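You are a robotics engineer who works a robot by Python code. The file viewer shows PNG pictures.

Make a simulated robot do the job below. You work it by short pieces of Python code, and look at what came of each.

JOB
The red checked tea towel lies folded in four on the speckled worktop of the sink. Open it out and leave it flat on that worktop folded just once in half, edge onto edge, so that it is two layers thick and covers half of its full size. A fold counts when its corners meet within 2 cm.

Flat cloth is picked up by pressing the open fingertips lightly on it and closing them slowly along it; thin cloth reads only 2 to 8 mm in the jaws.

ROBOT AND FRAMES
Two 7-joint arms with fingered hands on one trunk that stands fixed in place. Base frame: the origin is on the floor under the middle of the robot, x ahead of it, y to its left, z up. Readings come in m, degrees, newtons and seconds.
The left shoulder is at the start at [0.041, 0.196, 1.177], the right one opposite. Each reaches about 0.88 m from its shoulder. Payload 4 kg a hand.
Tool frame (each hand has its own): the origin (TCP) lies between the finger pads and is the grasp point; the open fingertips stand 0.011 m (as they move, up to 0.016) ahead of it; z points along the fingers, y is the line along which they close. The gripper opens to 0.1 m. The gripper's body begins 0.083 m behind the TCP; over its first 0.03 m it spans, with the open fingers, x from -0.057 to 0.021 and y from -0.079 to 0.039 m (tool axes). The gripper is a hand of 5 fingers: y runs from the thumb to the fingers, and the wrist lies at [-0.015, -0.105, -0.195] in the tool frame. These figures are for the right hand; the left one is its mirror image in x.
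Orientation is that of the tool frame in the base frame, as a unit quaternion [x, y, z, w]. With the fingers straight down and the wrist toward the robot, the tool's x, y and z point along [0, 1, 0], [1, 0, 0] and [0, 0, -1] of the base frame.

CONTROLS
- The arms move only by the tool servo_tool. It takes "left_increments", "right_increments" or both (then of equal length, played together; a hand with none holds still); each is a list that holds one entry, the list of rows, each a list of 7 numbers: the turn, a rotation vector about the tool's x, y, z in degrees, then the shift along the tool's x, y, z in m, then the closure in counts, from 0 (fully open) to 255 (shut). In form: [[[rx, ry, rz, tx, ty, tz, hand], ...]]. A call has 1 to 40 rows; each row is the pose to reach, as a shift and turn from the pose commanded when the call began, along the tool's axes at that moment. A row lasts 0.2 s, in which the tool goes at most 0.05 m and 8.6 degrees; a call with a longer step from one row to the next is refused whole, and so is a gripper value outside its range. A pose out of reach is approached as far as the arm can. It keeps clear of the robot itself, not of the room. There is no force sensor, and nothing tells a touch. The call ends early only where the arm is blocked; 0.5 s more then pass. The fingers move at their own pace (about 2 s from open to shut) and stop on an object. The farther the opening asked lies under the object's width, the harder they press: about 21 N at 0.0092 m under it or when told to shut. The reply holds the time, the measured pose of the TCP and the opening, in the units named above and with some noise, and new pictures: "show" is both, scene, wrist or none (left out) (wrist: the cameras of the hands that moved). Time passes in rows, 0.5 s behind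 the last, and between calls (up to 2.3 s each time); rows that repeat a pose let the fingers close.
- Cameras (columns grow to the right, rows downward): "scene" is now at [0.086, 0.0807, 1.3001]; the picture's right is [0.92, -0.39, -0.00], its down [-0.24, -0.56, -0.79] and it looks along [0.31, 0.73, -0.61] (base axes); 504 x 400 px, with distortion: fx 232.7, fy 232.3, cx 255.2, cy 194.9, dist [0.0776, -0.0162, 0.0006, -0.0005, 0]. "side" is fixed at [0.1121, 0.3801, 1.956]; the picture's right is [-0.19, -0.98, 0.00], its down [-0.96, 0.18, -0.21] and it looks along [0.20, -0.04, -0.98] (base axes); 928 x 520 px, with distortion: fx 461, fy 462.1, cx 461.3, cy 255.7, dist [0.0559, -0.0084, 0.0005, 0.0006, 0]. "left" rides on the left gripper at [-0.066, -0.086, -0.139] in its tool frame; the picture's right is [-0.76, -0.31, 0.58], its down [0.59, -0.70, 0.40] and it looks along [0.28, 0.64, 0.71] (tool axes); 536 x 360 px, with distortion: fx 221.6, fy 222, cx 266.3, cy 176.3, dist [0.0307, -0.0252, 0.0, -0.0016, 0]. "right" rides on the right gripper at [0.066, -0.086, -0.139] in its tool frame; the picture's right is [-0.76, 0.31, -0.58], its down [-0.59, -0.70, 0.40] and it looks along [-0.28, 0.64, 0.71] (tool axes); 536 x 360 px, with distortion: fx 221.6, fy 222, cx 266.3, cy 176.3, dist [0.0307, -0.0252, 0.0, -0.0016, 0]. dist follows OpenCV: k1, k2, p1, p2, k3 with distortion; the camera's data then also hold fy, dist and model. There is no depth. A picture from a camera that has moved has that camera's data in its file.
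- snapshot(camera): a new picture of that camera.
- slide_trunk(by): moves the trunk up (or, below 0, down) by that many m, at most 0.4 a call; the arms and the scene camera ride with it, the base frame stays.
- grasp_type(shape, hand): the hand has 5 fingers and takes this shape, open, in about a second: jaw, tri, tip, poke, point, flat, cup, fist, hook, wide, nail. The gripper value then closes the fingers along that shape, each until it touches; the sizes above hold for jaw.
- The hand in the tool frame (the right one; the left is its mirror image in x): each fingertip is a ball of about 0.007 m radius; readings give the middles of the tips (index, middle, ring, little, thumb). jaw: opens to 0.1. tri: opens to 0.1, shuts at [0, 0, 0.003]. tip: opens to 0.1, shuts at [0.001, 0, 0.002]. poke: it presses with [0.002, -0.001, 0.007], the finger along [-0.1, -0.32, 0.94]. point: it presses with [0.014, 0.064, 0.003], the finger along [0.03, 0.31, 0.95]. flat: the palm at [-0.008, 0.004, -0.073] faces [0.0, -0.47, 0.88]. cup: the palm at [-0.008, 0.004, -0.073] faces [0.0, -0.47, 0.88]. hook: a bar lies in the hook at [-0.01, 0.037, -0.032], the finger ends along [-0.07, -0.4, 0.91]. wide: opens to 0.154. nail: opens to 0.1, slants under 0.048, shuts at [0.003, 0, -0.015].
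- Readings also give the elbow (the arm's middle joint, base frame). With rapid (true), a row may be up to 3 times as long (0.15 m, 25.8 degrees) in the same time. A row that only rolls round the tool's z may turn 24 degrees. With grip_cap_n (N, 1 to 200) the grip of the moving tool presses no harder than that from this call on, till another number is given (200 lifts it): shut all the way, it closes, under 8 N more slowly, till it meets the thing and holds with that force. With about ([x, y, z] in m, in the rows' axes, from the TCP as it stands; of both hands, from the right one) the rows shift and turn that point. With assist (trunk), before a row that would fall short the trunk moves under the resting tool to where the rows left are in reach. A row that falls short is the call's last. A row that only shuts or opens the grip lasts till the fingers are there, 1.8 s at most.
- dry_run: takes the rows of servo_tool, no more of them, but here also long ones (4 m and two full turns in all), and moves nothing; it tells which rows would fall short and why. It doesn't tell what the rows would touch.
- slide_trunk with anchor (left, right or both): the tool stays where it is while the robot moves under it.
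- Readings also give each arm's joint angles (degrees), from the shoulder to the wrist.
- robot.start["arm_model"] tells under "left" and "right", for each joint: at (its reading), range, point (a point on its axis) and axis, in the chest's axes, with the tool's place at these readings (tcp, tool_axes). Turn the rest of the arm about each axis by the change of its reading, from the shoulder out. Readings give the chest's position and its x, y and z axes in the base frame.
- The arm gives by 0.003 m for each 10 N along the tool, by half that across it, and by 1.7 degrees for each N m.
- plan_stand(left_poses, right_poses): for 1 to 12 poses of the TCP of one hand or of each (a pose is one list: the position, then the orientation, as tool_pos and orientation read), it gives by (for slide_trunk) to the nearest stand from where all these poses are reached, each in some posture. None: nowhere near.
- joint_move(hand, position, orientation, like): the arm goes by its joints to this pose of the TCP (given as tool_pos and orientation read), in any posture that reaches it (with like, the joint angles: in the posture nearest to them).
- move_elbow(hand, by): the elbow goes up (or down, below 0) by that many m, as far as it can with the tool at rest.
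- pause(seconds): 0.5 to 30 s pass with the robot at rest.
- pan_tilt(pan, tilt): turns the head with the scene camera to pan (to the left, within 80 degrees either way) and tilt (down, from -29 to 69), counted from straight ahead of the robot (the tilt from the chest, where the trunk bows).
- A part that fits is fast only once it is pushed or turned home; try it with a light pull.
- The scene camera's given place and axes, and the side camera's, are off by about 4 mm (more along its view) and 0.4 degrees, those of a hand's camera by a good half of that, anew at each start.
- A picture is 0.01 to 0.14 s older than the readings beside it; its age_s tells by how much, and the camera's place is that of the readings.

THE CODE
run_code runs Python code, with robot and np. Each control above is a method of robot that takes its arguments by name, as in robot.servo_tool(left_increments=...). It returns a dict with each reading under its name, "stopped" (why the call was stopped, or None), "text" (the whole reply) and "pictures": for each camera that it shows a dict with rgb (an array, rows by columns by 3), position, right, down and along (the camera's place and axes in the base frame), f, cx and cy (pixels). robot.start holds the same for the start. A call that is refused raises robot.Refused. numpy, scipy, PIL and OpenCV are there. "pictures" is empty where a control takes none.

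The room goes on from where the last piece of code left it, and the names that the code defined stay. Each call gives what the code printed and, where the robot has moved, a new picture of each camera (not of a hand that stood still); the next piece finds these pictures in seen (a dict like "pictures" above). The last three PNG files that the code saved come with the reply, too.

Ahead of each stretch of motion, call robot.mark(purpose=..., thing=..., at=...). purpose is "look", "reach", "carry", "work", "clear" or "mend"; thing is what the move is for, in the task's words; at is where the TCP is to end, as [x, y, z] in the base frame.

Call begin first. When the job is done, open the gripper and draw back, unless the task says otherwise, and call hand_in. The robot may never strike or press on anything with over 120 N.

Request:
begin()

```text
The code runs in /workdir/runs/start0.
time_s: 0.0
left_tool_pos: [0.3454, 0.4506, 1.1275]
left_orientation: [0.707, 0.707, 0.0, 0.001]
left_finger_gap: 0.0999
left_shape: jaw
left_fingertips: [[-0.006, 0.0548, -0.0006], [0.0111, 0.0567, 0.0036], [0.0282, 0.0585, -0.0001], [0.0432, 0.0522, -0.021], [0.0, -0.0579, 0.0032]]
left_joint angles: [-3.5, 69.3, 55.1, 123.9, 82.4, -105.1, 16.9]
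left_elbow: [0.0415, 0.5275, 1.0756]
right_tool_pos: [0.4468, 0.06, 1.1551]
right_orientation: [0.707, 0.708, 0.0, 0.0]
right_finger_gap: 0.0998
right_shape: jaw
right_fingertips: [[0.006, 0.0544, -0.0006], [-0.0101, 0.0567, 0.0042], [-0.0282, 0.0566, 0.0], [-0.0433, 0.0535, -0.021], [-0.0001, -0.0579, 0.0028]]
right_joint angles: [109.0, 16.1, -74.4, 111.6, -107.0, 105.7, -89.9]
right_elbow: [0.3664, -0.2608, 1.2686]
trunk travel left (down, up): [-0.375, 0.372]
chest position: [0.0215, 0.0001, 1.1772]
chest axes: [[0.9974, 0.0004, -0.0715], [-0.0004, 1.0, -0.0002], [0.0715, 0.0002, 0.9974]]
head pan, tilt: [67.0, 37.8]
at 0 s; pictures: scene, right, left, side
```

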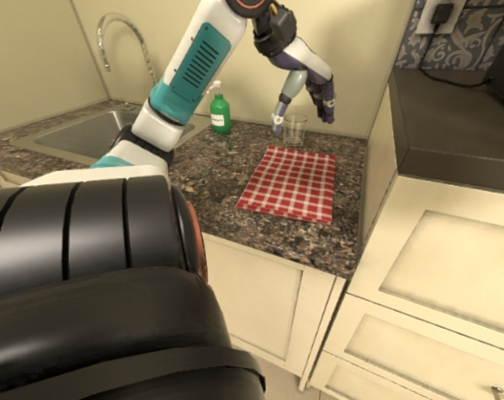

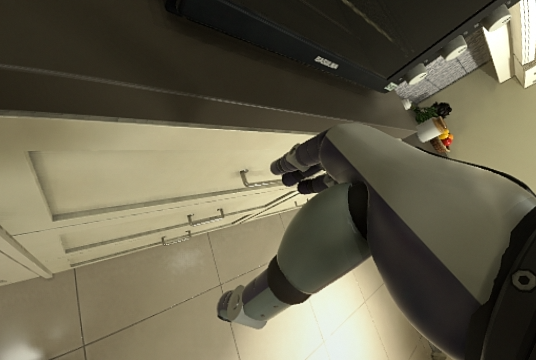

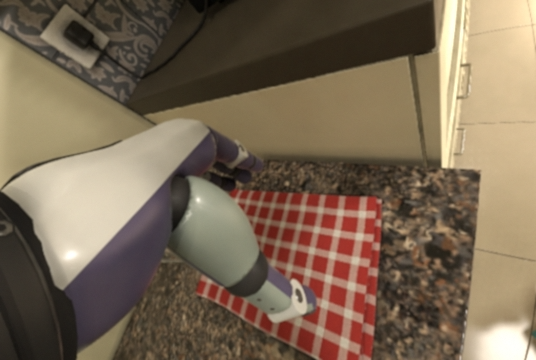

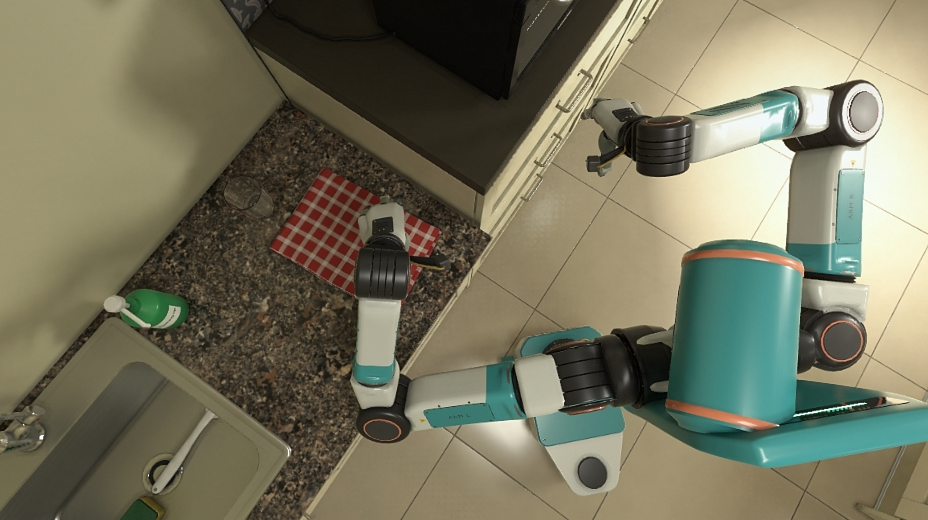

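```python
import numpy as np, cv2
from PIL import Image
s=robot.start
print(s.keys())
for k,p in s['pictures'].items():
    print(k,{a:(b if a!='rgb' else b.shape) for a,b in p.items()})
print(s['arm_model'])
def crop(p,box,sc,name):
    im=Image.fromarray(p['rgb']).crop(box)
    im=im.resize((int(im.width*sc),int(im.height*sc)),Image.BICUBIC); im.save(name)
P=s['pictures']
crop(P['scene'],(200,100,400,300),5,'a.png')
crop(P['side'],(200,100,520,380),3.5,'b.png')
crop(P['left'],(180,140,500,360),3.5,'c.png')
```

```text
dict_keys(['stopped', 'text', 'time_s', 'left_tool_pos', 'left_orientation', 'left_finger_gap', 'left_shape', 'left_fingertips', 'left_joint angles', 'left_elbow', 'right_tool_pos', 'right_orientation', 'right_finger_gap', 'right_shape', 'right_fingertips', 'right_joint angles', 'right_elbow', 'trunk travel left (down, up)', 'chest position', 'chest axes', 'head pan, tilt', 'pictures', 'arm_model'])
scene {'position': array([0.086 , 0.0807, 1.3001]), 'right': array([ 9.210e-01, -3.896e-01, -3.000e-04]), 'down': array([-0.2389, -0.5643, -0.7903]), 'along': array([ 0.3078,  0.7279, -0.6128]), 'f': 232.7, 'cx': 255.2, 'cy': 194.9, 'fy': 232.3, 'dist': array([ 0.0776, -0.0162,  0.0006, -0.0005,  0.    ]), 'model': 'radial', 'age_s': 0.043, 'rgb': (400, 504, 3)}
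right {'position': array([0.3625, 0.1251, 1.2922]), 'right': array([ 0.308 , -0.7567,  0.5767]), 'down': array([-0.7035, -0.5893, -0.3975]), 'along': array([ 0.6406, -0.2832, -0.7138]), 'f': 221.6, 'cx': 266.3, 'cy': 176.3, 'fy': 222.0, 'dist': array([ 0.0307, -0.0252,  0.    , -0.0016,  0.    ]), 'model': 'radial', 'age_s': 0.042, 'rgb': (360, 536, 3)}
left {'position': array([0.2594, 0.3846, 1.2656]), 'right': array([-0.3069, -0.7571, -0.5767]), 'down': array([-0.7031,  0.5887, -0.3987]), 'along': array([ 0.6414,  0.2831, -0.713 ]), 'f': 221.6, 'cx': 266.3, 'cy': 176.3, 'fy': 222.0, 'dist': array([ 0.0307, -0.0252,  0.    , -0.0016,  0.    ]), 'model': 'radial', 'age_s': 0.025, 'rgb': (360, 536, 3)}
side {'position': array([0.1121, 0.3801, 1.956 ]), 'right': array([-0.188 , -0.9822,  0.    ]), 'down': array([-0.9609,  0.184 , -0.207 ]), 'along': array([ 0.2033, -0.0389, -0.9783]), 'f': 461.0, 'cx': 461.3, 'cy': 255.7, 'fy': 462.1, 'dist': array([ 0.0559, -0.0084,  0.0005,  0.0006,  0.    ]), 'model': 'radial', 'age_s': 0.052, 'rgb': (520, 928, 3)}
{'left': {'at': [-3.47, 69.28, 55.05, 123.85, 82.36, -105.09, 16.87], 'range': [[-66.0, 170.0], [-23.0, 147.0], [-147.0, 147.0], [2.0, 144.0], [-164.0, 164.0], [-115.0, 115.0], [-172.0, 172.0]], 'point': [[0.0196, 0.125, 0.0003], [0.0196, 0.196, 0.0003], [0.0174, 0.2923, -0.036], [0.0311, 0.5258, -0.0986], [0.0942, 0.526, -0.0137], [0.2073, 0.4656, 0.1594], [0.2435, 0.4656, 0.118]], 'axis': [[0.0, -1.0, -0.0002], [0.9982, 0.0, -0.0601], [0.0213, -0.9354, 0.353], [0.786, -0.2025, -0.5841], [-0.525, 0.2803, -0.8037], [-0.2191, -0.9569, -0.1906], [-0.6574, 0.0005, 0.7535]], 'slides': [False, False, False, False, False, False, False], 'tcp': [0.3262, 0.4505, -0.0275], 'tool_axes': [[0.0005, 1.0, -0.0002], [0.9974, -0.0004, 0.0715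], [0.0715, -0.0003, -0.9974]]}, 'right': {'at': [108.96, 16.12, -74.39, 111.56, -107.01, 105.72, -89.86], 'range': [[-66.0, 170.0], [-23.0, 147.0], [-147.0, 147.0], [2.0, 144.0], [-164.0, 164.0], [-115.0, 115.0], [-172.0, 172.0]], 'point': [[0.0196, -0.1254, 0.0002], [0.0196, -0.1964, 0.0002], [0.1131, -0.225, 0.0324], [0.3364, -0.2635, 0.1178], [0.3457, -0.1635, 0.1511], [0.3069, 0.0439, 0.1948], [0.343, 0.0439, 0.1533]], 'axis': [[0.0, -1.0, -0.0002], [0.3252, 0.0002, -0.9456], [0.9085, -0.2776, 0.3124], [-0.3838, -0.2587, 0.8864], [-0.1801, 0.9625, 0.2029], [-0.7538, -0.0025, -0.6571], [0.6571, 0.0003, -0.7538]], 'slides': [False, False, False, False, False, False, False], 'tcp': [0.4257, 0.0589, 0.0078], 'tool_axes': [[-0.0003, 1.0, 0.0002], [0.9975, 0.0003, 0.0712], [0.0712, 0.0002, -0.9975]]}}
at 0 s; pictures: a.png, b.png, c.png
```

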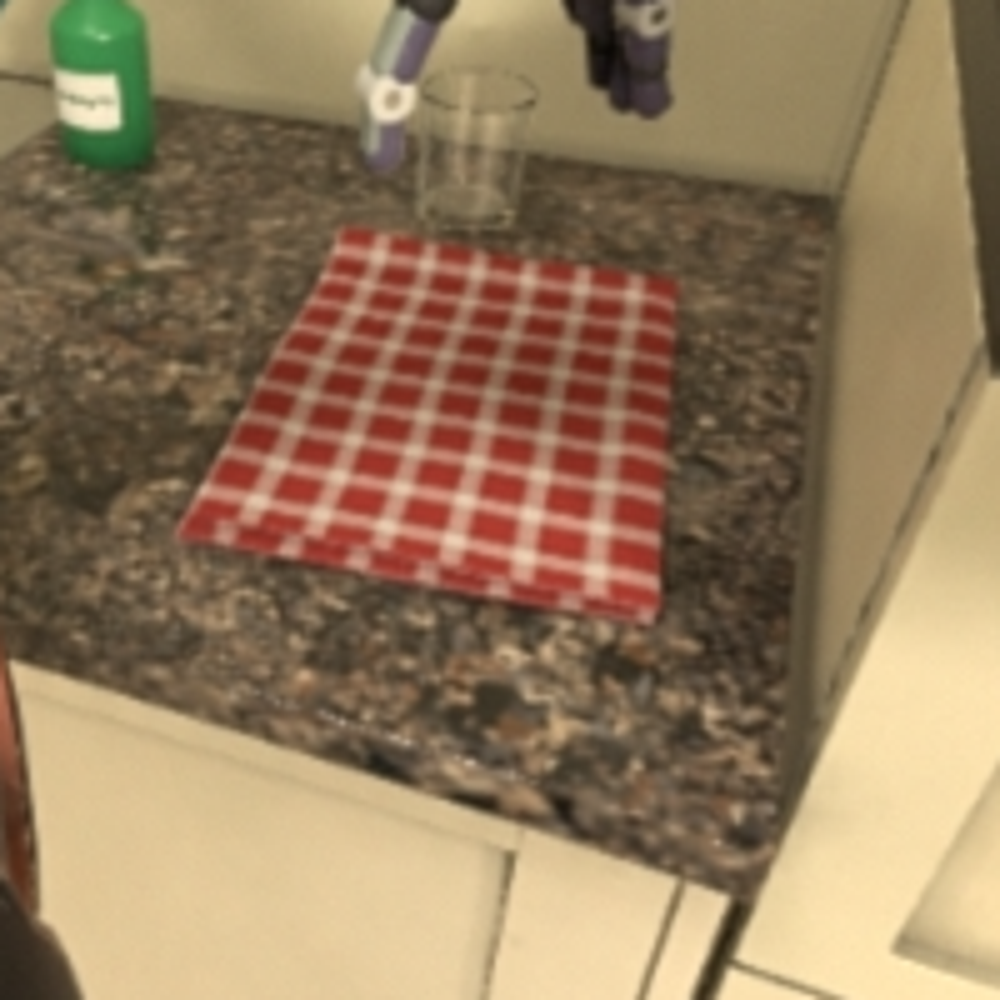

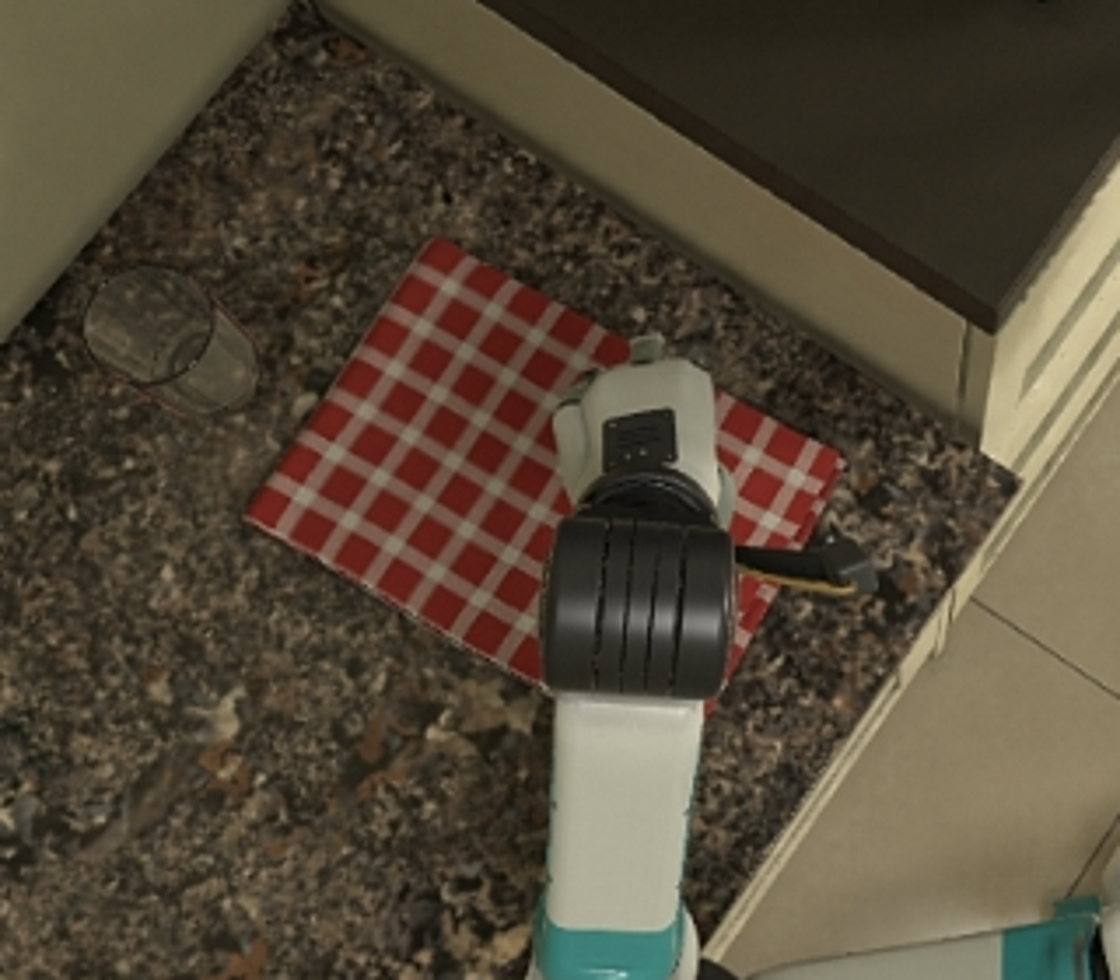

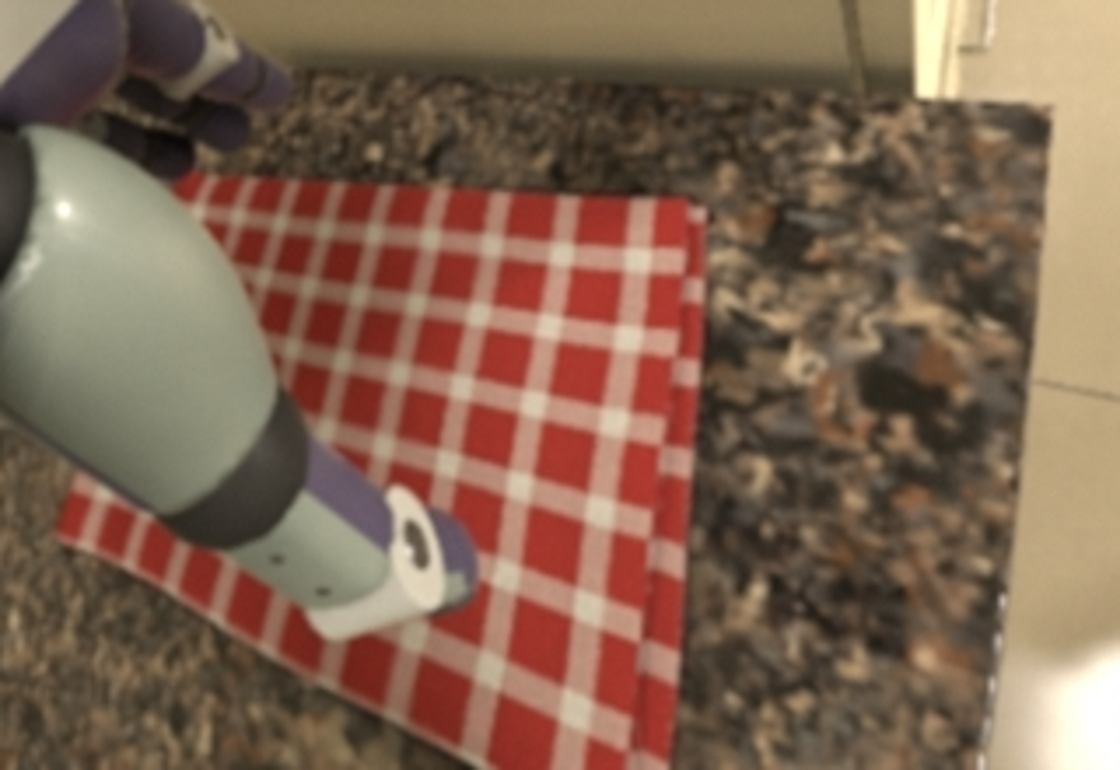

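```python
def K(p): return np.array([[p['f'],0,p['cx']],[0,p.get('fy',p['f']),p['cy']],[0,0,1.]])
def Rm(p): return np.array([p['right'],p['down'],p['along']])
def ray(p,uv):
    n=cv2.undistortPointsIter(np.array([[uv]],float),K(p),np.array(p['dist']),None,None,(3,100,1e-9))[0,0]
    d=Rm(p).T@np.array([n[0],n[1],1.]); return np.array(p['position']),d/np.linalg.norm(d)
def onz(p,uv,z):
    o,d=ray(p,uv); return o+d*(z-o[2])/d[2]
def proj(p,X):
    X=np.atleast_2d(np.array(X,float)); c=(X-p['position'])@Rm(p).T
    return cv2.projectPoints(c,np.zeros(3),np.zeros(3),K(p),np.array(p['dist']))[0][:,0]
def tri(obs):
    A=np.zeros((3,3));b=np.zeros(3);rs=[]
    for p,uv in obs:
        o,d=ray(p,uv);M=np.eye(3)-np.outer(d,d);A+=M;b+=M@o;rs.append((o,M))
    X=np.linalg.solve(A,b); return X,[np.linalg.norm(M@(X-o)) for o,M in rs]
np.set_printoptions(precision=4,suppress=True,linewidth=150)
def f(box,sc,x,y): return (box[0]+(x+.5)/sc-.5,box[1]+(y+.5)/sc-.5)
A=lambda x,y:(P['scene'],f((200,100),5,x,y))
B=lambda x,y:(P['side'],f((200,100),3.5,x,y))
C=lambda x,y:(P['left'],f((180,140),3.5,x,y))
print('far left',tri([A(341,229),B(247,517),C(57,538)]))
print('far right',tri([A(680,282),B(437,236)]))
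print('near right',tri([A(657,620),B(846,462),C(707,209)]))
print('near left',tri([A(179,538),B(708,716)]))
print('top corner',tri([A(742,897),B(1019,482),C(1052,105)]))
print('back corner',tri([A(833,200),B(298,3)]))
print('glass top',tri([A(478,89),B(149,326)]))
print('glass bot',tri([A(468,207),B(210,368)]))
```

```text
far left (array([0.4242, 0.7593, 0.9333]), [np.float64(0.0028936880045304647), np.float64(0.00045900186123866475), np.float64(0.0027021051963101814)])
far right (array([0.5987, 0.6159, 0.9257]), [np.float64(0.0018106243321847544), np.float64(0.0018106243321847396)])
near right (array([0.3953, 0.3703, 0.9161]), [np.float64(0.002574024828780413), np.float64(0.00395339201667014), np.float64(0.0018125364221860882)])
near left (array([0.2256, 0.4927, 0.93  ]), [np.float64(0.016793535556865163), np.float64(0.016793535556865125)])
top corner (array([0.3632, 0.2541, 0.8889]), [np.float64(0.0073769992498840115), np.float64(0.006201035311266732), np.float64(0.009535837808308887)])
back corner (array([0.7931, 0.6881, 0.9167]), [np.float64(0.0037657972920954064), np.float64(0.0037657972920958293)])
glass top (array([0.5305, 0.7748, 1.0123]), [np.float64(0.0003803308211110488), np.float64(0.000380330821111029)])
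glass bot (array([0.5335, 0.7757, 0.9238]), [np.float64(0.0005647343616379762), np.float64(0.0005647343616380345)])
at 0 s; pictures: none, as the robot has not moved
```

```python
def ortho(p,z,c=(0.35,0.65),half=(0.5,0.5),res=0.001,ang=0,grid=0.1):
    # image: right = u axis, up = v axis ; u=(cos,sin)(ang)
    u=np.array([np.cos(ang),np.sin(ang)]);v=np.array([-u[1],u[0]])
    W=int(2*half[0]/res);H=int(2*half[1]/res)
    a=(np.arange(W)-W/2)*res;b=-(np.arange(H)-H/2)*res
    aa,bb=np.meshgrid(a,b)
    X=np.stack([c[0]+aa*u[0]+bb*v[0],c[1]+aa*u[1]+bb*v[1],np.full_like(aa,z)],-1).reshape(-1,3)
    cc=(X-p['position'])@Rm(p).T
    x=cc[:,0]/cc[:,2];y=cc[:,1]/cc[:,2];r2=x*x+y*y;k1,k2,p1,p2,k3=p['dist']
    rad=1+k1*r2+k2*r2*r2
    xd=x*rad+2*p1*x*y+p2*(r2+2*x*x);yd=y*rad+p1*(r2+2*y*y)+2*p2*x*y
    U=p['f']*xd+p['cx'];V=p.get('fy',p['f'])*yd+p['cy']
    bad=(cc[:,2]<0.01)|(r2>3)
    U[bad]=-10;V[bad]=-10
    return cv2.remap(p['rgb'],U.reshape(H,W).astype('f4'),V.reshape(H,W).astype('f4'),cv2.INTER_CUBIC)
for k in ['side','scene','left']:
    im=ortho(P[k],0.92,c=(0.3,0.7))
    for i in range(0,1000,100):
        cv2.line(im,(i,0),(i,999),(0,255,255),1);cv2.line(im,(0,i),(999,i),(0,255,255),1)
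        cv2.putText(im,'%.1f'%(-0.2+i/1000),(i+2,12),0,0.45,(255,255,0));cv2.putText(im,'%.1f'%(1.2-i/1000),(2,i-2),0,0.45,(255,255,0))
    Image.fromarray(im).save(k+'_o.png')
```

```text
at 0 s; pictures: side_o.png, scene_o.png, left_o.png
```

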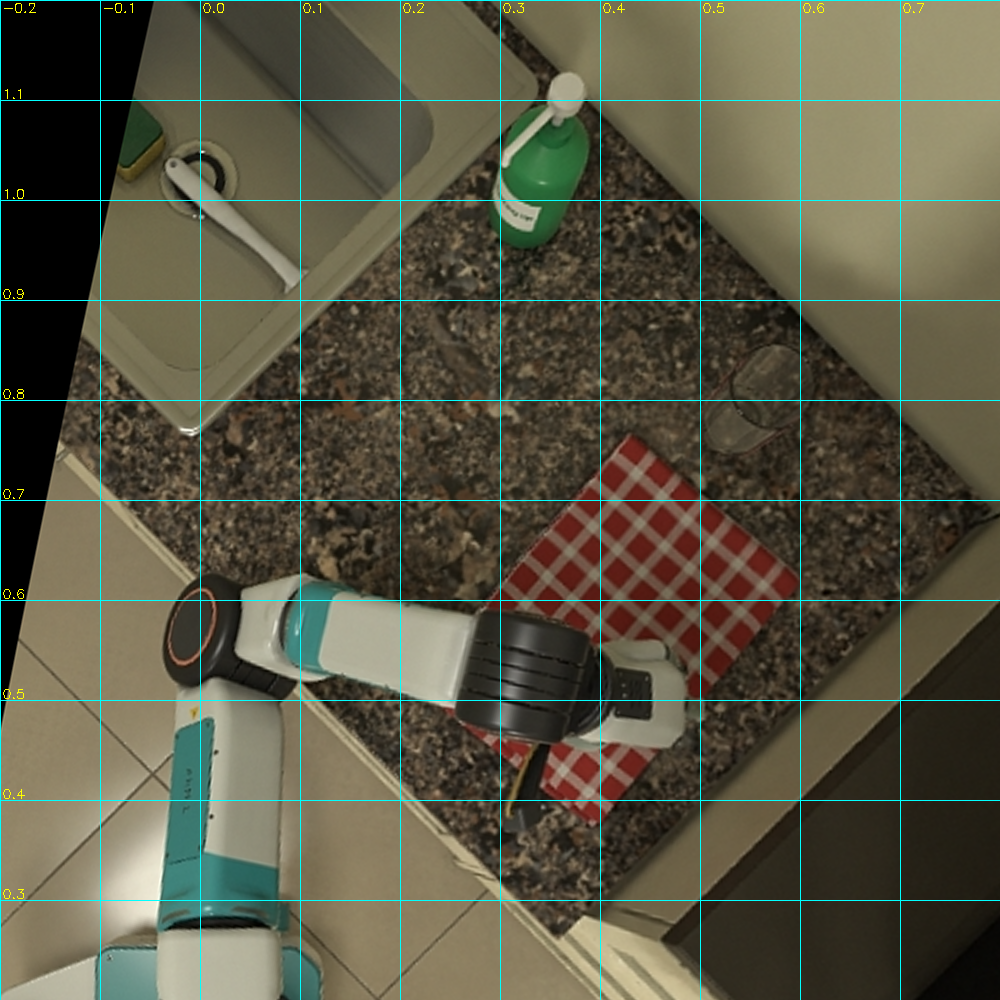

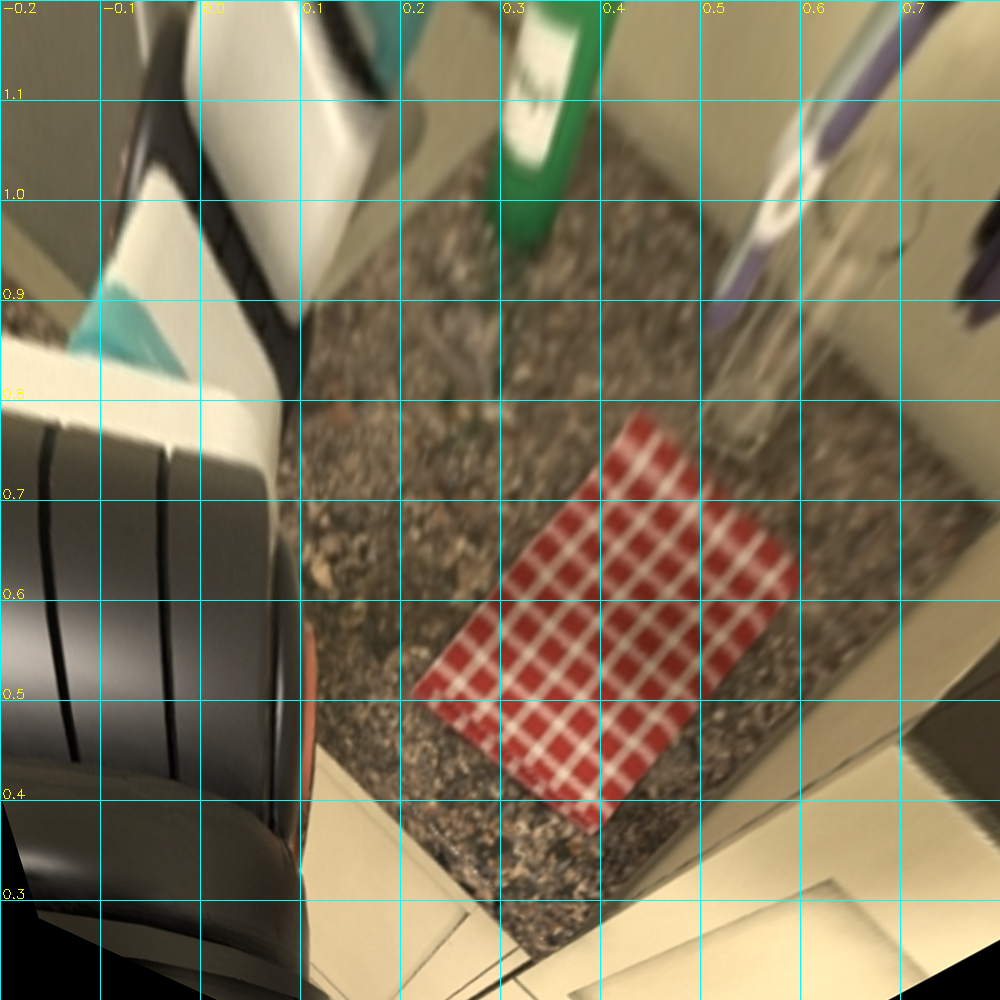

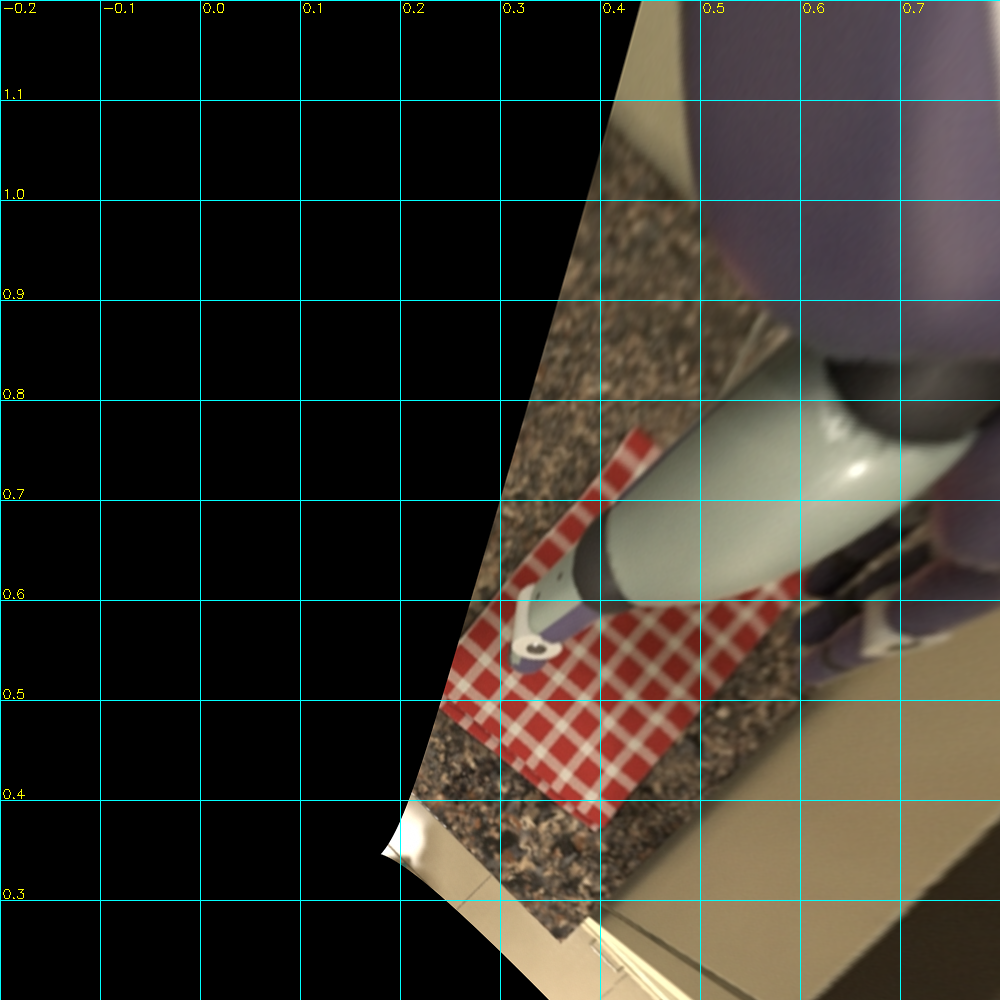

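```python
def avg(cam,n=8):
    ps=[robot.snapshot(camera=cam)['pictures'][cam] for i in range(n)]
    p=dict(ps[-1]); p['rgb']=np.mean([q['rgb'].astype(float) for q in ps],0).round().astype('u1'); return p
P0={k:avg(k) for k in ['left','side','scene']}
def crop(p,box,sc,name,g=1.0):
    a=p['rgb']
    if g!=1: a=((a/255.)**g*255).astype('u1')
    im=Image.fromarray(a).crop(box)
    im=im.resize((int(im.width*sc),int(im.height*sc)),Image.LANCZOS); im.save(name)
crop(P0['left'],(310,180,410,360),7,'a.png',0.8)
crop(P0['left'],(185,260,345,360),8,'b.png',0.8)
crop(P0['side'],(260,155,450,315),6.5,'c.png',0.7)
```

```text
at 0 s; pictures: a.png, b.png, c.png
```

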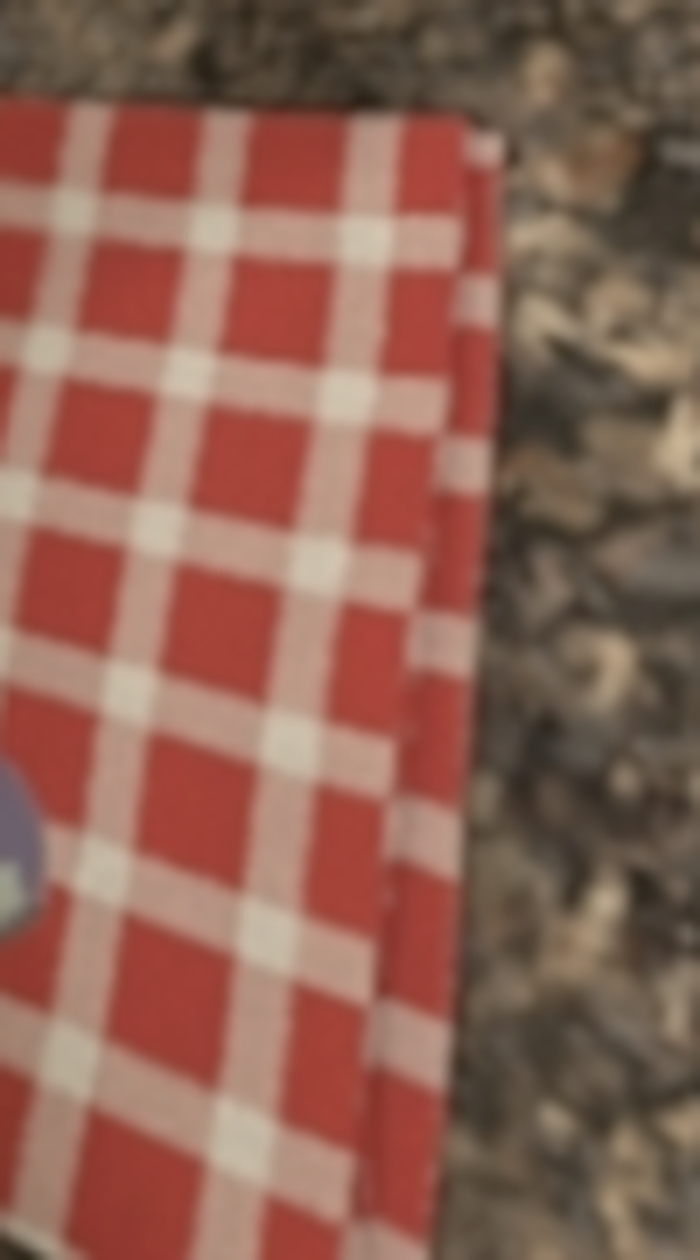

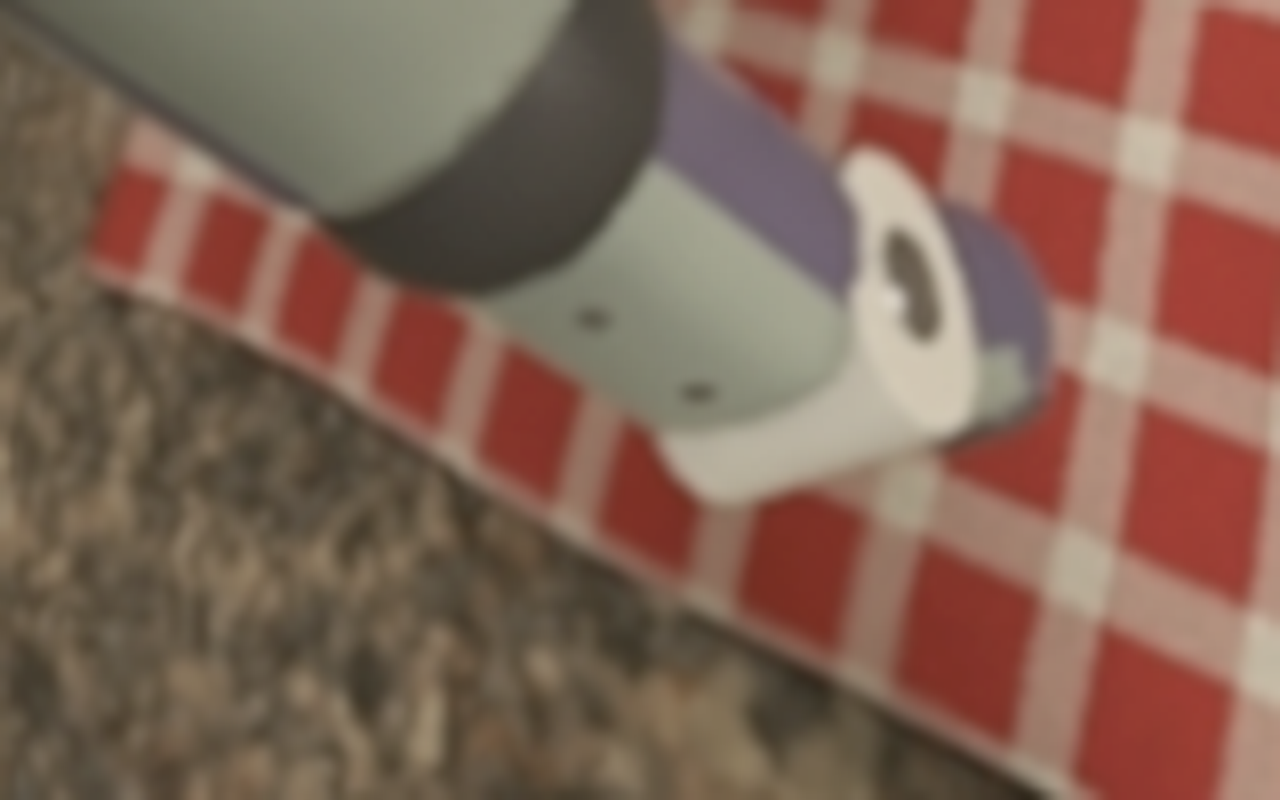

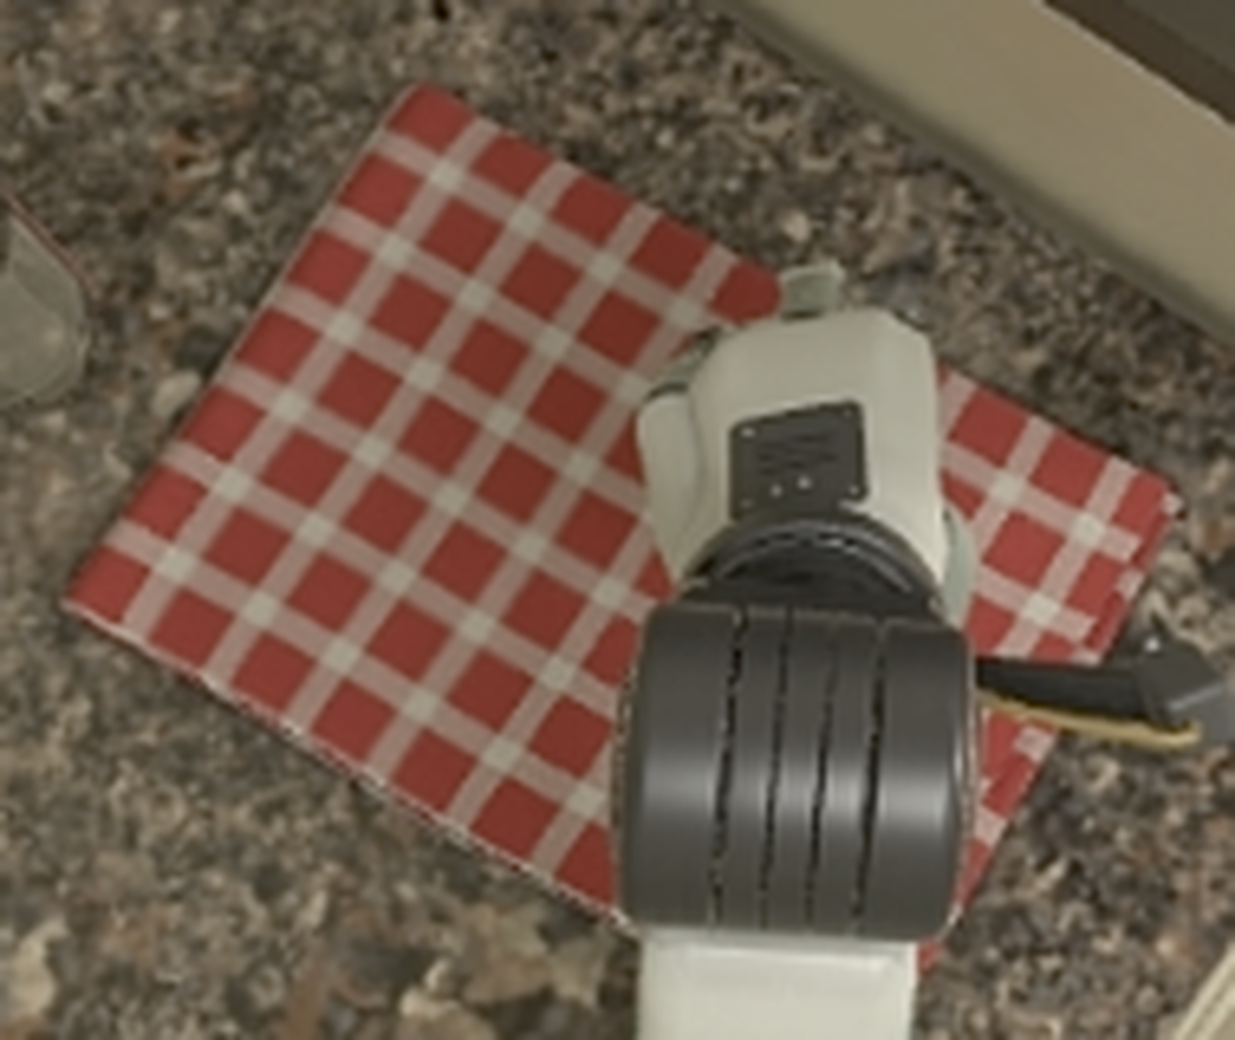

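```python
crop(P0['scene'],(228,180,340,232),11,'a.png',0.8)
crop(P0['scene'],(228,135,345,232),10,'b.png',0.8)
ang=np.radians(-39)
ims=[ortho(P0[k],0.928,c=(0.405,0.562),half=(0.14,0.19),res=0.0005,ang=ang) for k in ['left','side','scene']]
Image.fromarray((((np.hstack(ims)/255.)**0.75)*255).astype('u1')).save('c.png')
```

```text
at 0 s; pictures: a.png, b.png, c.png
```

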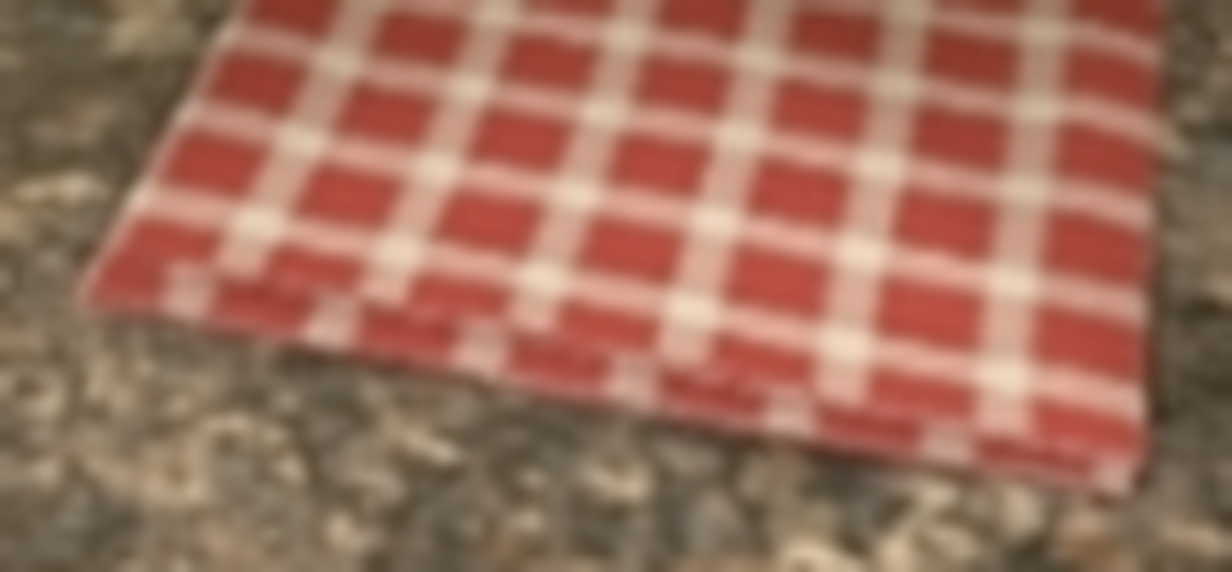

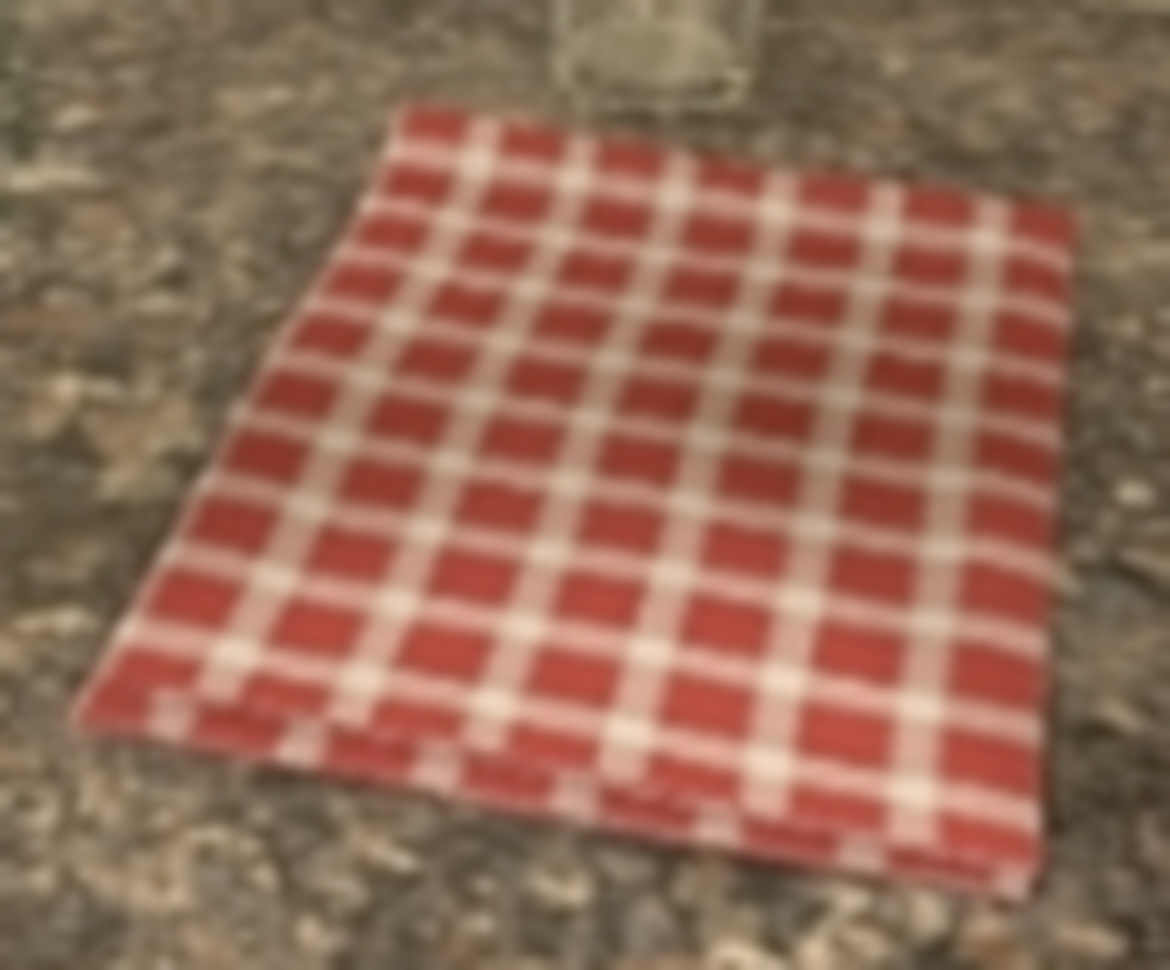

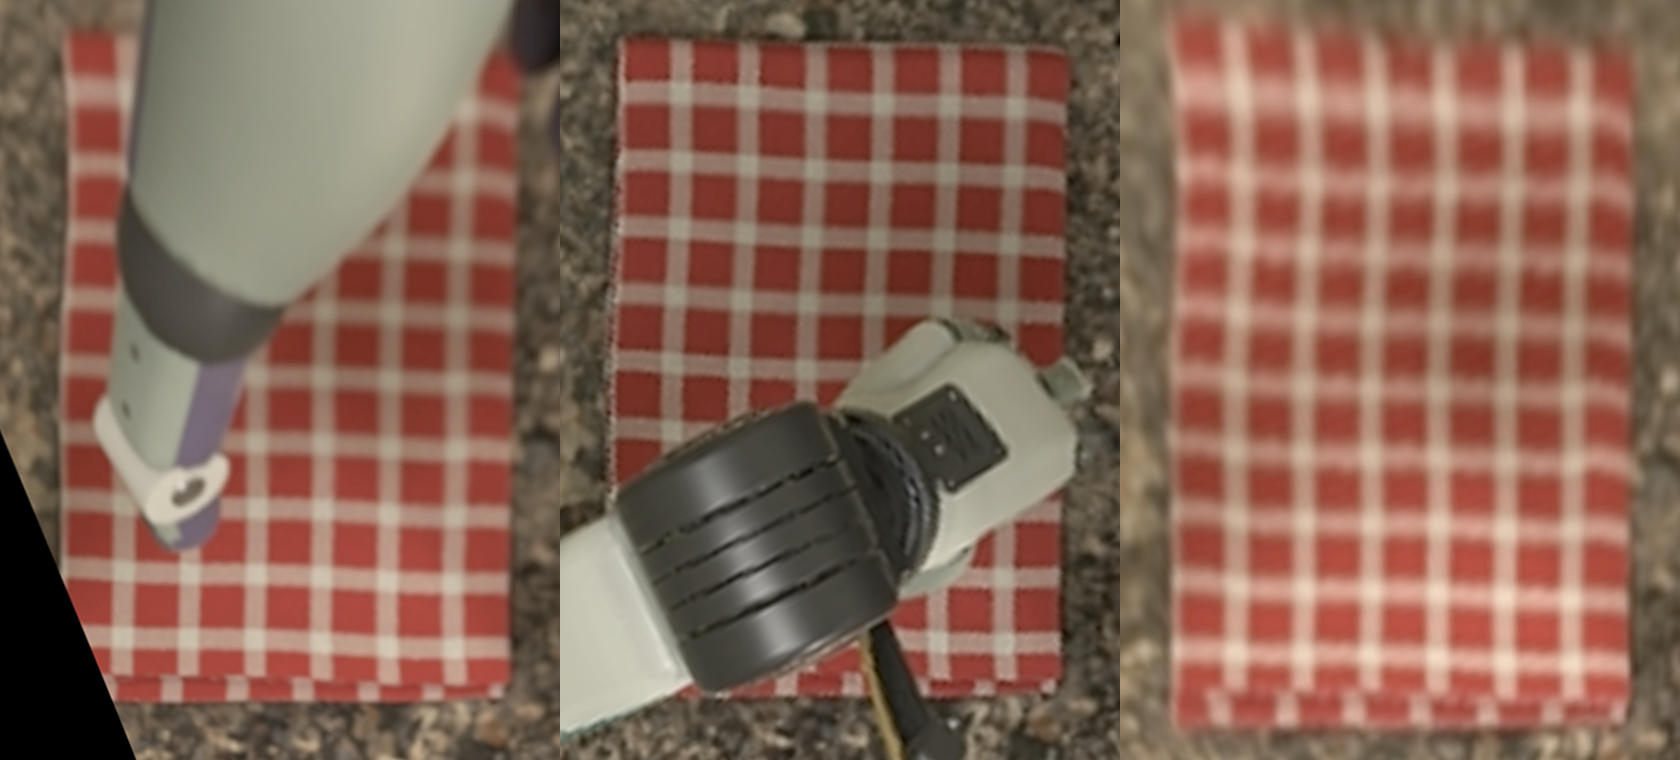

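```python
from scipy.optimize import least_squares
from scipy.spatial.transform import Rotation as Rot
def gray(im): return cv2.cvtColor(im,cv2.COLOR_RGB2GRAY).astype('f4')
def hp(g,s1=1.5,s2=10): return cv2.GaussianBlur(g,(0,0),s1)-cv2.GaussianBlur(g,(0,0),s2)
def match(pa,pb,pts,z,h=0.03,sr=0.015,res=0.001,s1=2.0):
    out=[]
    for c in pts:
        a=hp(gray(ortho(pa,z,c=c,half=(h+0.02,h+0.02),res=res)),s1)[20:-20,20:-20]
        b=hp(gray(ortho(pb,z,c=c,half=(h+sr+0.02,h+sr+0.02),res=res)),s1)[20:-20,20:-20]
        r=cv2.matchTemplate(b,a,cv2.TM_CCOEFF_NORMED);_,m,_,l=cv2.minMaxLoc(r)
        if 0<l[0]<r.shape[1]-1 and 0<l[1]<r.shape[0]-1:
            x,y=l;dx=(r[y,x-1]-r[y,x+1])/(2*(r[y,x-1]-2*r[y,x]+r[y,x+1]));dy=(r[y-1,x]-r[y+1,x])/(2*(r[y-1,x]-2*r[y,x]+r[y+1,x]))
            o=np.array([x+dx-(r.shape[1]-1)/2,-(y+dy-(r.shape[0]-1)/2)])*res
            out.append((np.array(c),o,m))
    return out
pts=[(x,y) for x in np.arange(0.1,0.75,0.04) for y in np.arange(0.28,1.0,0.04)]
def ontop(c):
    a=(c[0]-c[1])/2**.5;d=(c[0]+c[1])/2**.5
    if not(-0.5<a<0.05 and 0.46<d<1.01): return False
    q=np.array(c)-[0.405,0.562];u=q@[np.cos(ang),np.sin(ang)];v=q@[-np.sin(ang),np.cos(ang)]
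    return abs(u)>0.135 or abs(v)>0.19
pts=[c for c in pts if ontop(c)]
M={}
for a,b in [('side','scene'),('side','left'),('left','scene')]:
    M[a,b]=[m for m in match(P0[a],P0[b],pts,0.92,h=0.024) if m[2]>0.6]
    print(a,b,len(M[a,b]))
    for m in M[a,b][::3]: print(m[0],m[1]*1000,round(m[2],2))
```

```text
side scene 92
[0.1  0.68] [-5.2051 -6.5984] 0.64
[0.14 0.72] [-6.0608 -5.5512] 0.88
[0.14 0.84] [-6.6288 -3.595 ] 0.72
[0.18 0.68] [-5.4268 -5.8511] 0.92
[0.18 0.8 ] [-6.2864 -3.5898] 0.85
[0.22 0.44] [-4.7299 -9.7668] 0.87
[0.22 0.72] [-5.691  -5.1672] 0.87
[0.22 0.84] [-5.8872 -2.7603] 0.83
[0.26 0.4 ] [-4.2367 -9.676 ] 0.88
[0.26 0.72] [-4.9288 -4.8657] 0.89
[0.26 0.84] [-5.404  -2.5547] 0.74
[0.26 0.96] [-4.5054  3.2373] 0.69
[0.3  0.68] [-3.7093 -4.1128] 0.89
[0.3 0.8] [-4.7577 -2.9022] 0.85
[0.3  0.92] [-5.3993 -0.0585] 0.64
[0.34 0.72] [-3.4369 -3.5065] 0.85
[0.34 0.84] [-4.0921 -1.7548] 0.8
[0.38 0.32] [ -2.9701 -10.6099] 0.97
[0.38 0.84] [-3.3195 -0.9077] 0.76
[0.38 0.96] [-3.4748  3.5498] 0.6
[0.42 0.84] [-3.5095 -0.4746] 0.8
[0.42 0.96] [-3.1533  1.157 ] 0.75
[0.46 0.84] [-1.8497  0.2309] 0.68
[0.46 0.96] [-3.1764  2.3754] 0.67
[0.54 0.48] [-0.7913 -7.1195] 0.94
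[0.58 0.56] [ 0.2023 -5.1264] 0.74
[0.62 0.6 ] [ 1.1695 -4.2079] 0.81
[0.62 0.72] [-0.1837 -3.1972] 0.85
[0.66 0.64] [ 1.1612 -3.0141] 0.71
[0.66 0.76] [ 1.6308 -0.2159] 0.84
[0.7  0.72] [ 2.3839 -0.7506] 0.77
side left 31
[0.26 0.4 ] [ 2.7469 -4.3765] 0.97
[0.3  0.68] [ 1.1577 -4.7965] 0.67
[0.34 0.72] [ 2.9039 -5.295 ] 0.95
[0.38 0.8 ] [ 3.0838 -4.5442] 0.96
[0.42 0.36] [ 2.2516 -4.6759] 0.97
[0.42 0.88] [ 3.3722 -3.7559] 0.88
[0.46 0.4 ] [ 2.4215 -5.0768] 0.95
[0.46 0.88] [ 3.3314 -3.8272] 0.89
[0.5  0.44] [ 2.3131 -4.7614] 0.94
[0.5  0.92] [ 3.9201 -3.5431] 0.87
[0.58 0.56] [ 3.6252 -4.3727] 0.73
left scene 35
[0.26 0.4 ] [-6.8067 -5.5197] 0.92
[0.3  0.68] [-5.0046  0.5085] 0.64
[0.34 0.72] [-6.6292  1.5861] 0.86
[0.38 0.8 ] [-6.4061  2.3281] 0.9
[0.42 0.36] [-4.6778 -4.5983] 0.89
[0.42 0.88] [-6.293   4.7876] 0.9
[0.46 0.4 ] [-4.0666 -4.2565] 0.94
[0.46 0.88] [-5.4447  4.5559] 0.87
[0.5  0.44] [-3.9461 -3.3925] 0.97
[0.5  0.92] [-5.6241  3.6716] 0.71
[0.54 0.88] [-7.4907 -0.4978] 0.72
[0.66 0.6 ] [0.1817 8.5812] 0.65
at 0 s; pictures: none, as the robot has not moved
```

```python
def adj(p,e):
    q=dict(p);R=Rm(p) # e: shift in cam axes, rot in cam axes
    q['position']=np.array(p['position'])+R.T@e[:3]
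    R2=Rot.from_rotvec(e[3:]).as_matrix()@R
    q['right'],q['down'],q['along']=R2; return q
def rays(p,uv):
    n=cv2.undistortPointsIter(np.array(uv,float).reshape(-1,1,2),K(p),np.array(p['dist']),None,None,(3,100,1e-9))[:,0]
    return np.c_[n,np.ones(len(n))]
def onzs(p,n,z):
    d=n@Rm(p); return p['position']+d*((z-p['position'][2])/d[:,2])[:,None]
obs=[]
for (a,b),ms in M.items():
    ms=[m for m in ms if m[2]>0.78]
    ua=proj(P0[a],[[*m[0],0.92] for m in ms]);ub=proj(P0[b],[[*(m[0]+m[1]),0.92] for m in ms])
    obs.append((a,b,rays(P0[a],ua),rays(P0[b],ub)))
names=['side','scene','left']
sig={'side':np.r_[.003,.003,.005,[np.radians(.3)]*3],'scene':np.r_[.003,.003,.005,[np.radians(.3)]*3],'left':np.r_[.0018,.0018,.003,[np.radians(.18)]*3]}
def res(x):
    c={k:adj(P0[k],x[6*i:6*i+6]) for i,k in enumerate(names)};r=[]
    for a,b,na,nb in obs: r.append(((onzs(c[a],na,x[18])-onzs(c[b],nb,x[18]))[:,:2]/0.0008).ravel())
    for i,k in enumerate(names): r.append(x[6*i:6*i+6]/sig[k])
    return np.concatenate(r)
sol=least_squares(res,np.r_[np.zeros(18),0.92],loss='soft_l1',x_scale=0.001)
E={k:sol.x[6*i:6*i+6] for i,k in enumerate(names)};ZT=sol.x[18]
print(ZT,np.sqrt(np.diag(np.linalg.inv(sol.jac.T@sol.jac)))[18],np.std(sol.fun))
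for k in names: print(k,E[k][:3]*1000,np.degrees(E[k][3:]))
Q0={k:adj(P0[k],E[k]) for k in names}
U=np.array([np.cos(ang),np.sin(ang)]);V=np.array([-U[1],U[0]]);C0=np.array([0.405,0.562])
# height by matching small patches at crossings
def hz(pa,pb,c,h=0.012,zs=np.arange(0.905,0.95,0.0005)):
    # keep pa's ray fixed
    uv=proj(pa,[*c,0.928])[0];sc=[]
    for z in zs:
        X=onz(pa,uv,z)
        a=gray(ortho(pa,z,c=X[:2],half=(h,h),res=0.001));b=gray(ortho(pb,z,c=X[:2],half=(h,h),res=0.001))
        a=cv2.GaussianBlur(a,(0,0),1.5)
        sc.append(np.corrcoef(a.ravel(),b.ravel())[0,1])
    i=np.argmax(sc);return zs[i],sc[i]
for other in ['side','left']:
  print(other)
  for v in np.arange(0.139,-0.15,-0.0342):
    row=[]
    for u in [-0.1,-0.08,-0.046,-0.012,0.022,0.056,0.089,0.103]:
        z,s_=hz(Q0[other],Q0['scene'],C0+u*U+v*V)
        row.append('%5.1f'%((z-ZT)*1000) if s_>0.85 else '   - ')
    print('%.3f'%v,' '.join(row))
```

```text
0.9154462526054364 0.004222836623507971 0.4596912161347697
side [ 1.499   0.7279 -2.3989] [-0.1299 -0.2574  0.0052]
scene [ 1.1849 -2.6705  8.8291] [ 0.3338 -0.2521 -0.1604]
left [0.5644 0.259  0.1193] [ 0.127  -0.3066  0.1265]
side
0.139  11.6  11.6  10.6  10.1  10.1   9.1   9.6   9.6
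0.105   8.1   7.1   6.1   6.1   6.1   6.6   7.1   8.1
0.071   7.6   7.1   6.1   6.1   6.1   6.1   6.1   6.1
0.036   7.6   6.6   6.1   6.1   6.1   6.1   6.6   6.1
0.002   7.6   6.6   6.1   5.6    -     -     -     - 
-0.032   7.6    -     -     -     -     -     -     - 
-0.066    -     -     -     -     -     -     -     - 
-0.100    -     -     -     -     -     -    6.1   5.6
-0.135    -     -     -     -     -    7.1   7.1   6.6
left
0.139  11.6    -     -     -     -     -     -    9.1
0.105   8.6    -     -     -     -     -    8.1   7.6
0.071   8.1    -     -     -     -     -    6.1   5.6
0.036   8.6    -     -     -     -    6.1   6.1   6.1
0.002   8.6    -     -    6.1   6.1   6.1   7.1   7.1
-0.032    -     -     -    6.1   6.1   6.6   7.6   8.1
-0.066   8.1    -     -    6.1   6.1   6.1   7.1   7.1
-0.100   8.6   7.1   6.1   6.1   6.1   6.1   6.1   5.6
-0.135    -    7.6   7.1   7.1   7.1   7.1   7.6   7.1
at 0 s; pictures: none, as the robot has not moved
```

```python
def cropn(p,box,sc,g=0.65,m=Image.NEAREST):
    a=((p['rgb']/255.)**g*255).astype('u1');im=Image.fromarray(a).crop(box)
    return im.resize((int(im.width*sc),int(im.height*sc)),m)
cropn(P0['side'],(264,228,364,304),13).save('a.png')
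cropn(P0['side'],(264,160,364,256),11,m=Image.BICUBIC).save('b.png')
cropn(P0['left'],(190,270,330,360),10,g=0.8,m=Image.BICUBIC).save('c.png')
```

```text
at 0 s; pictures: a.png, b.png, c.png
```

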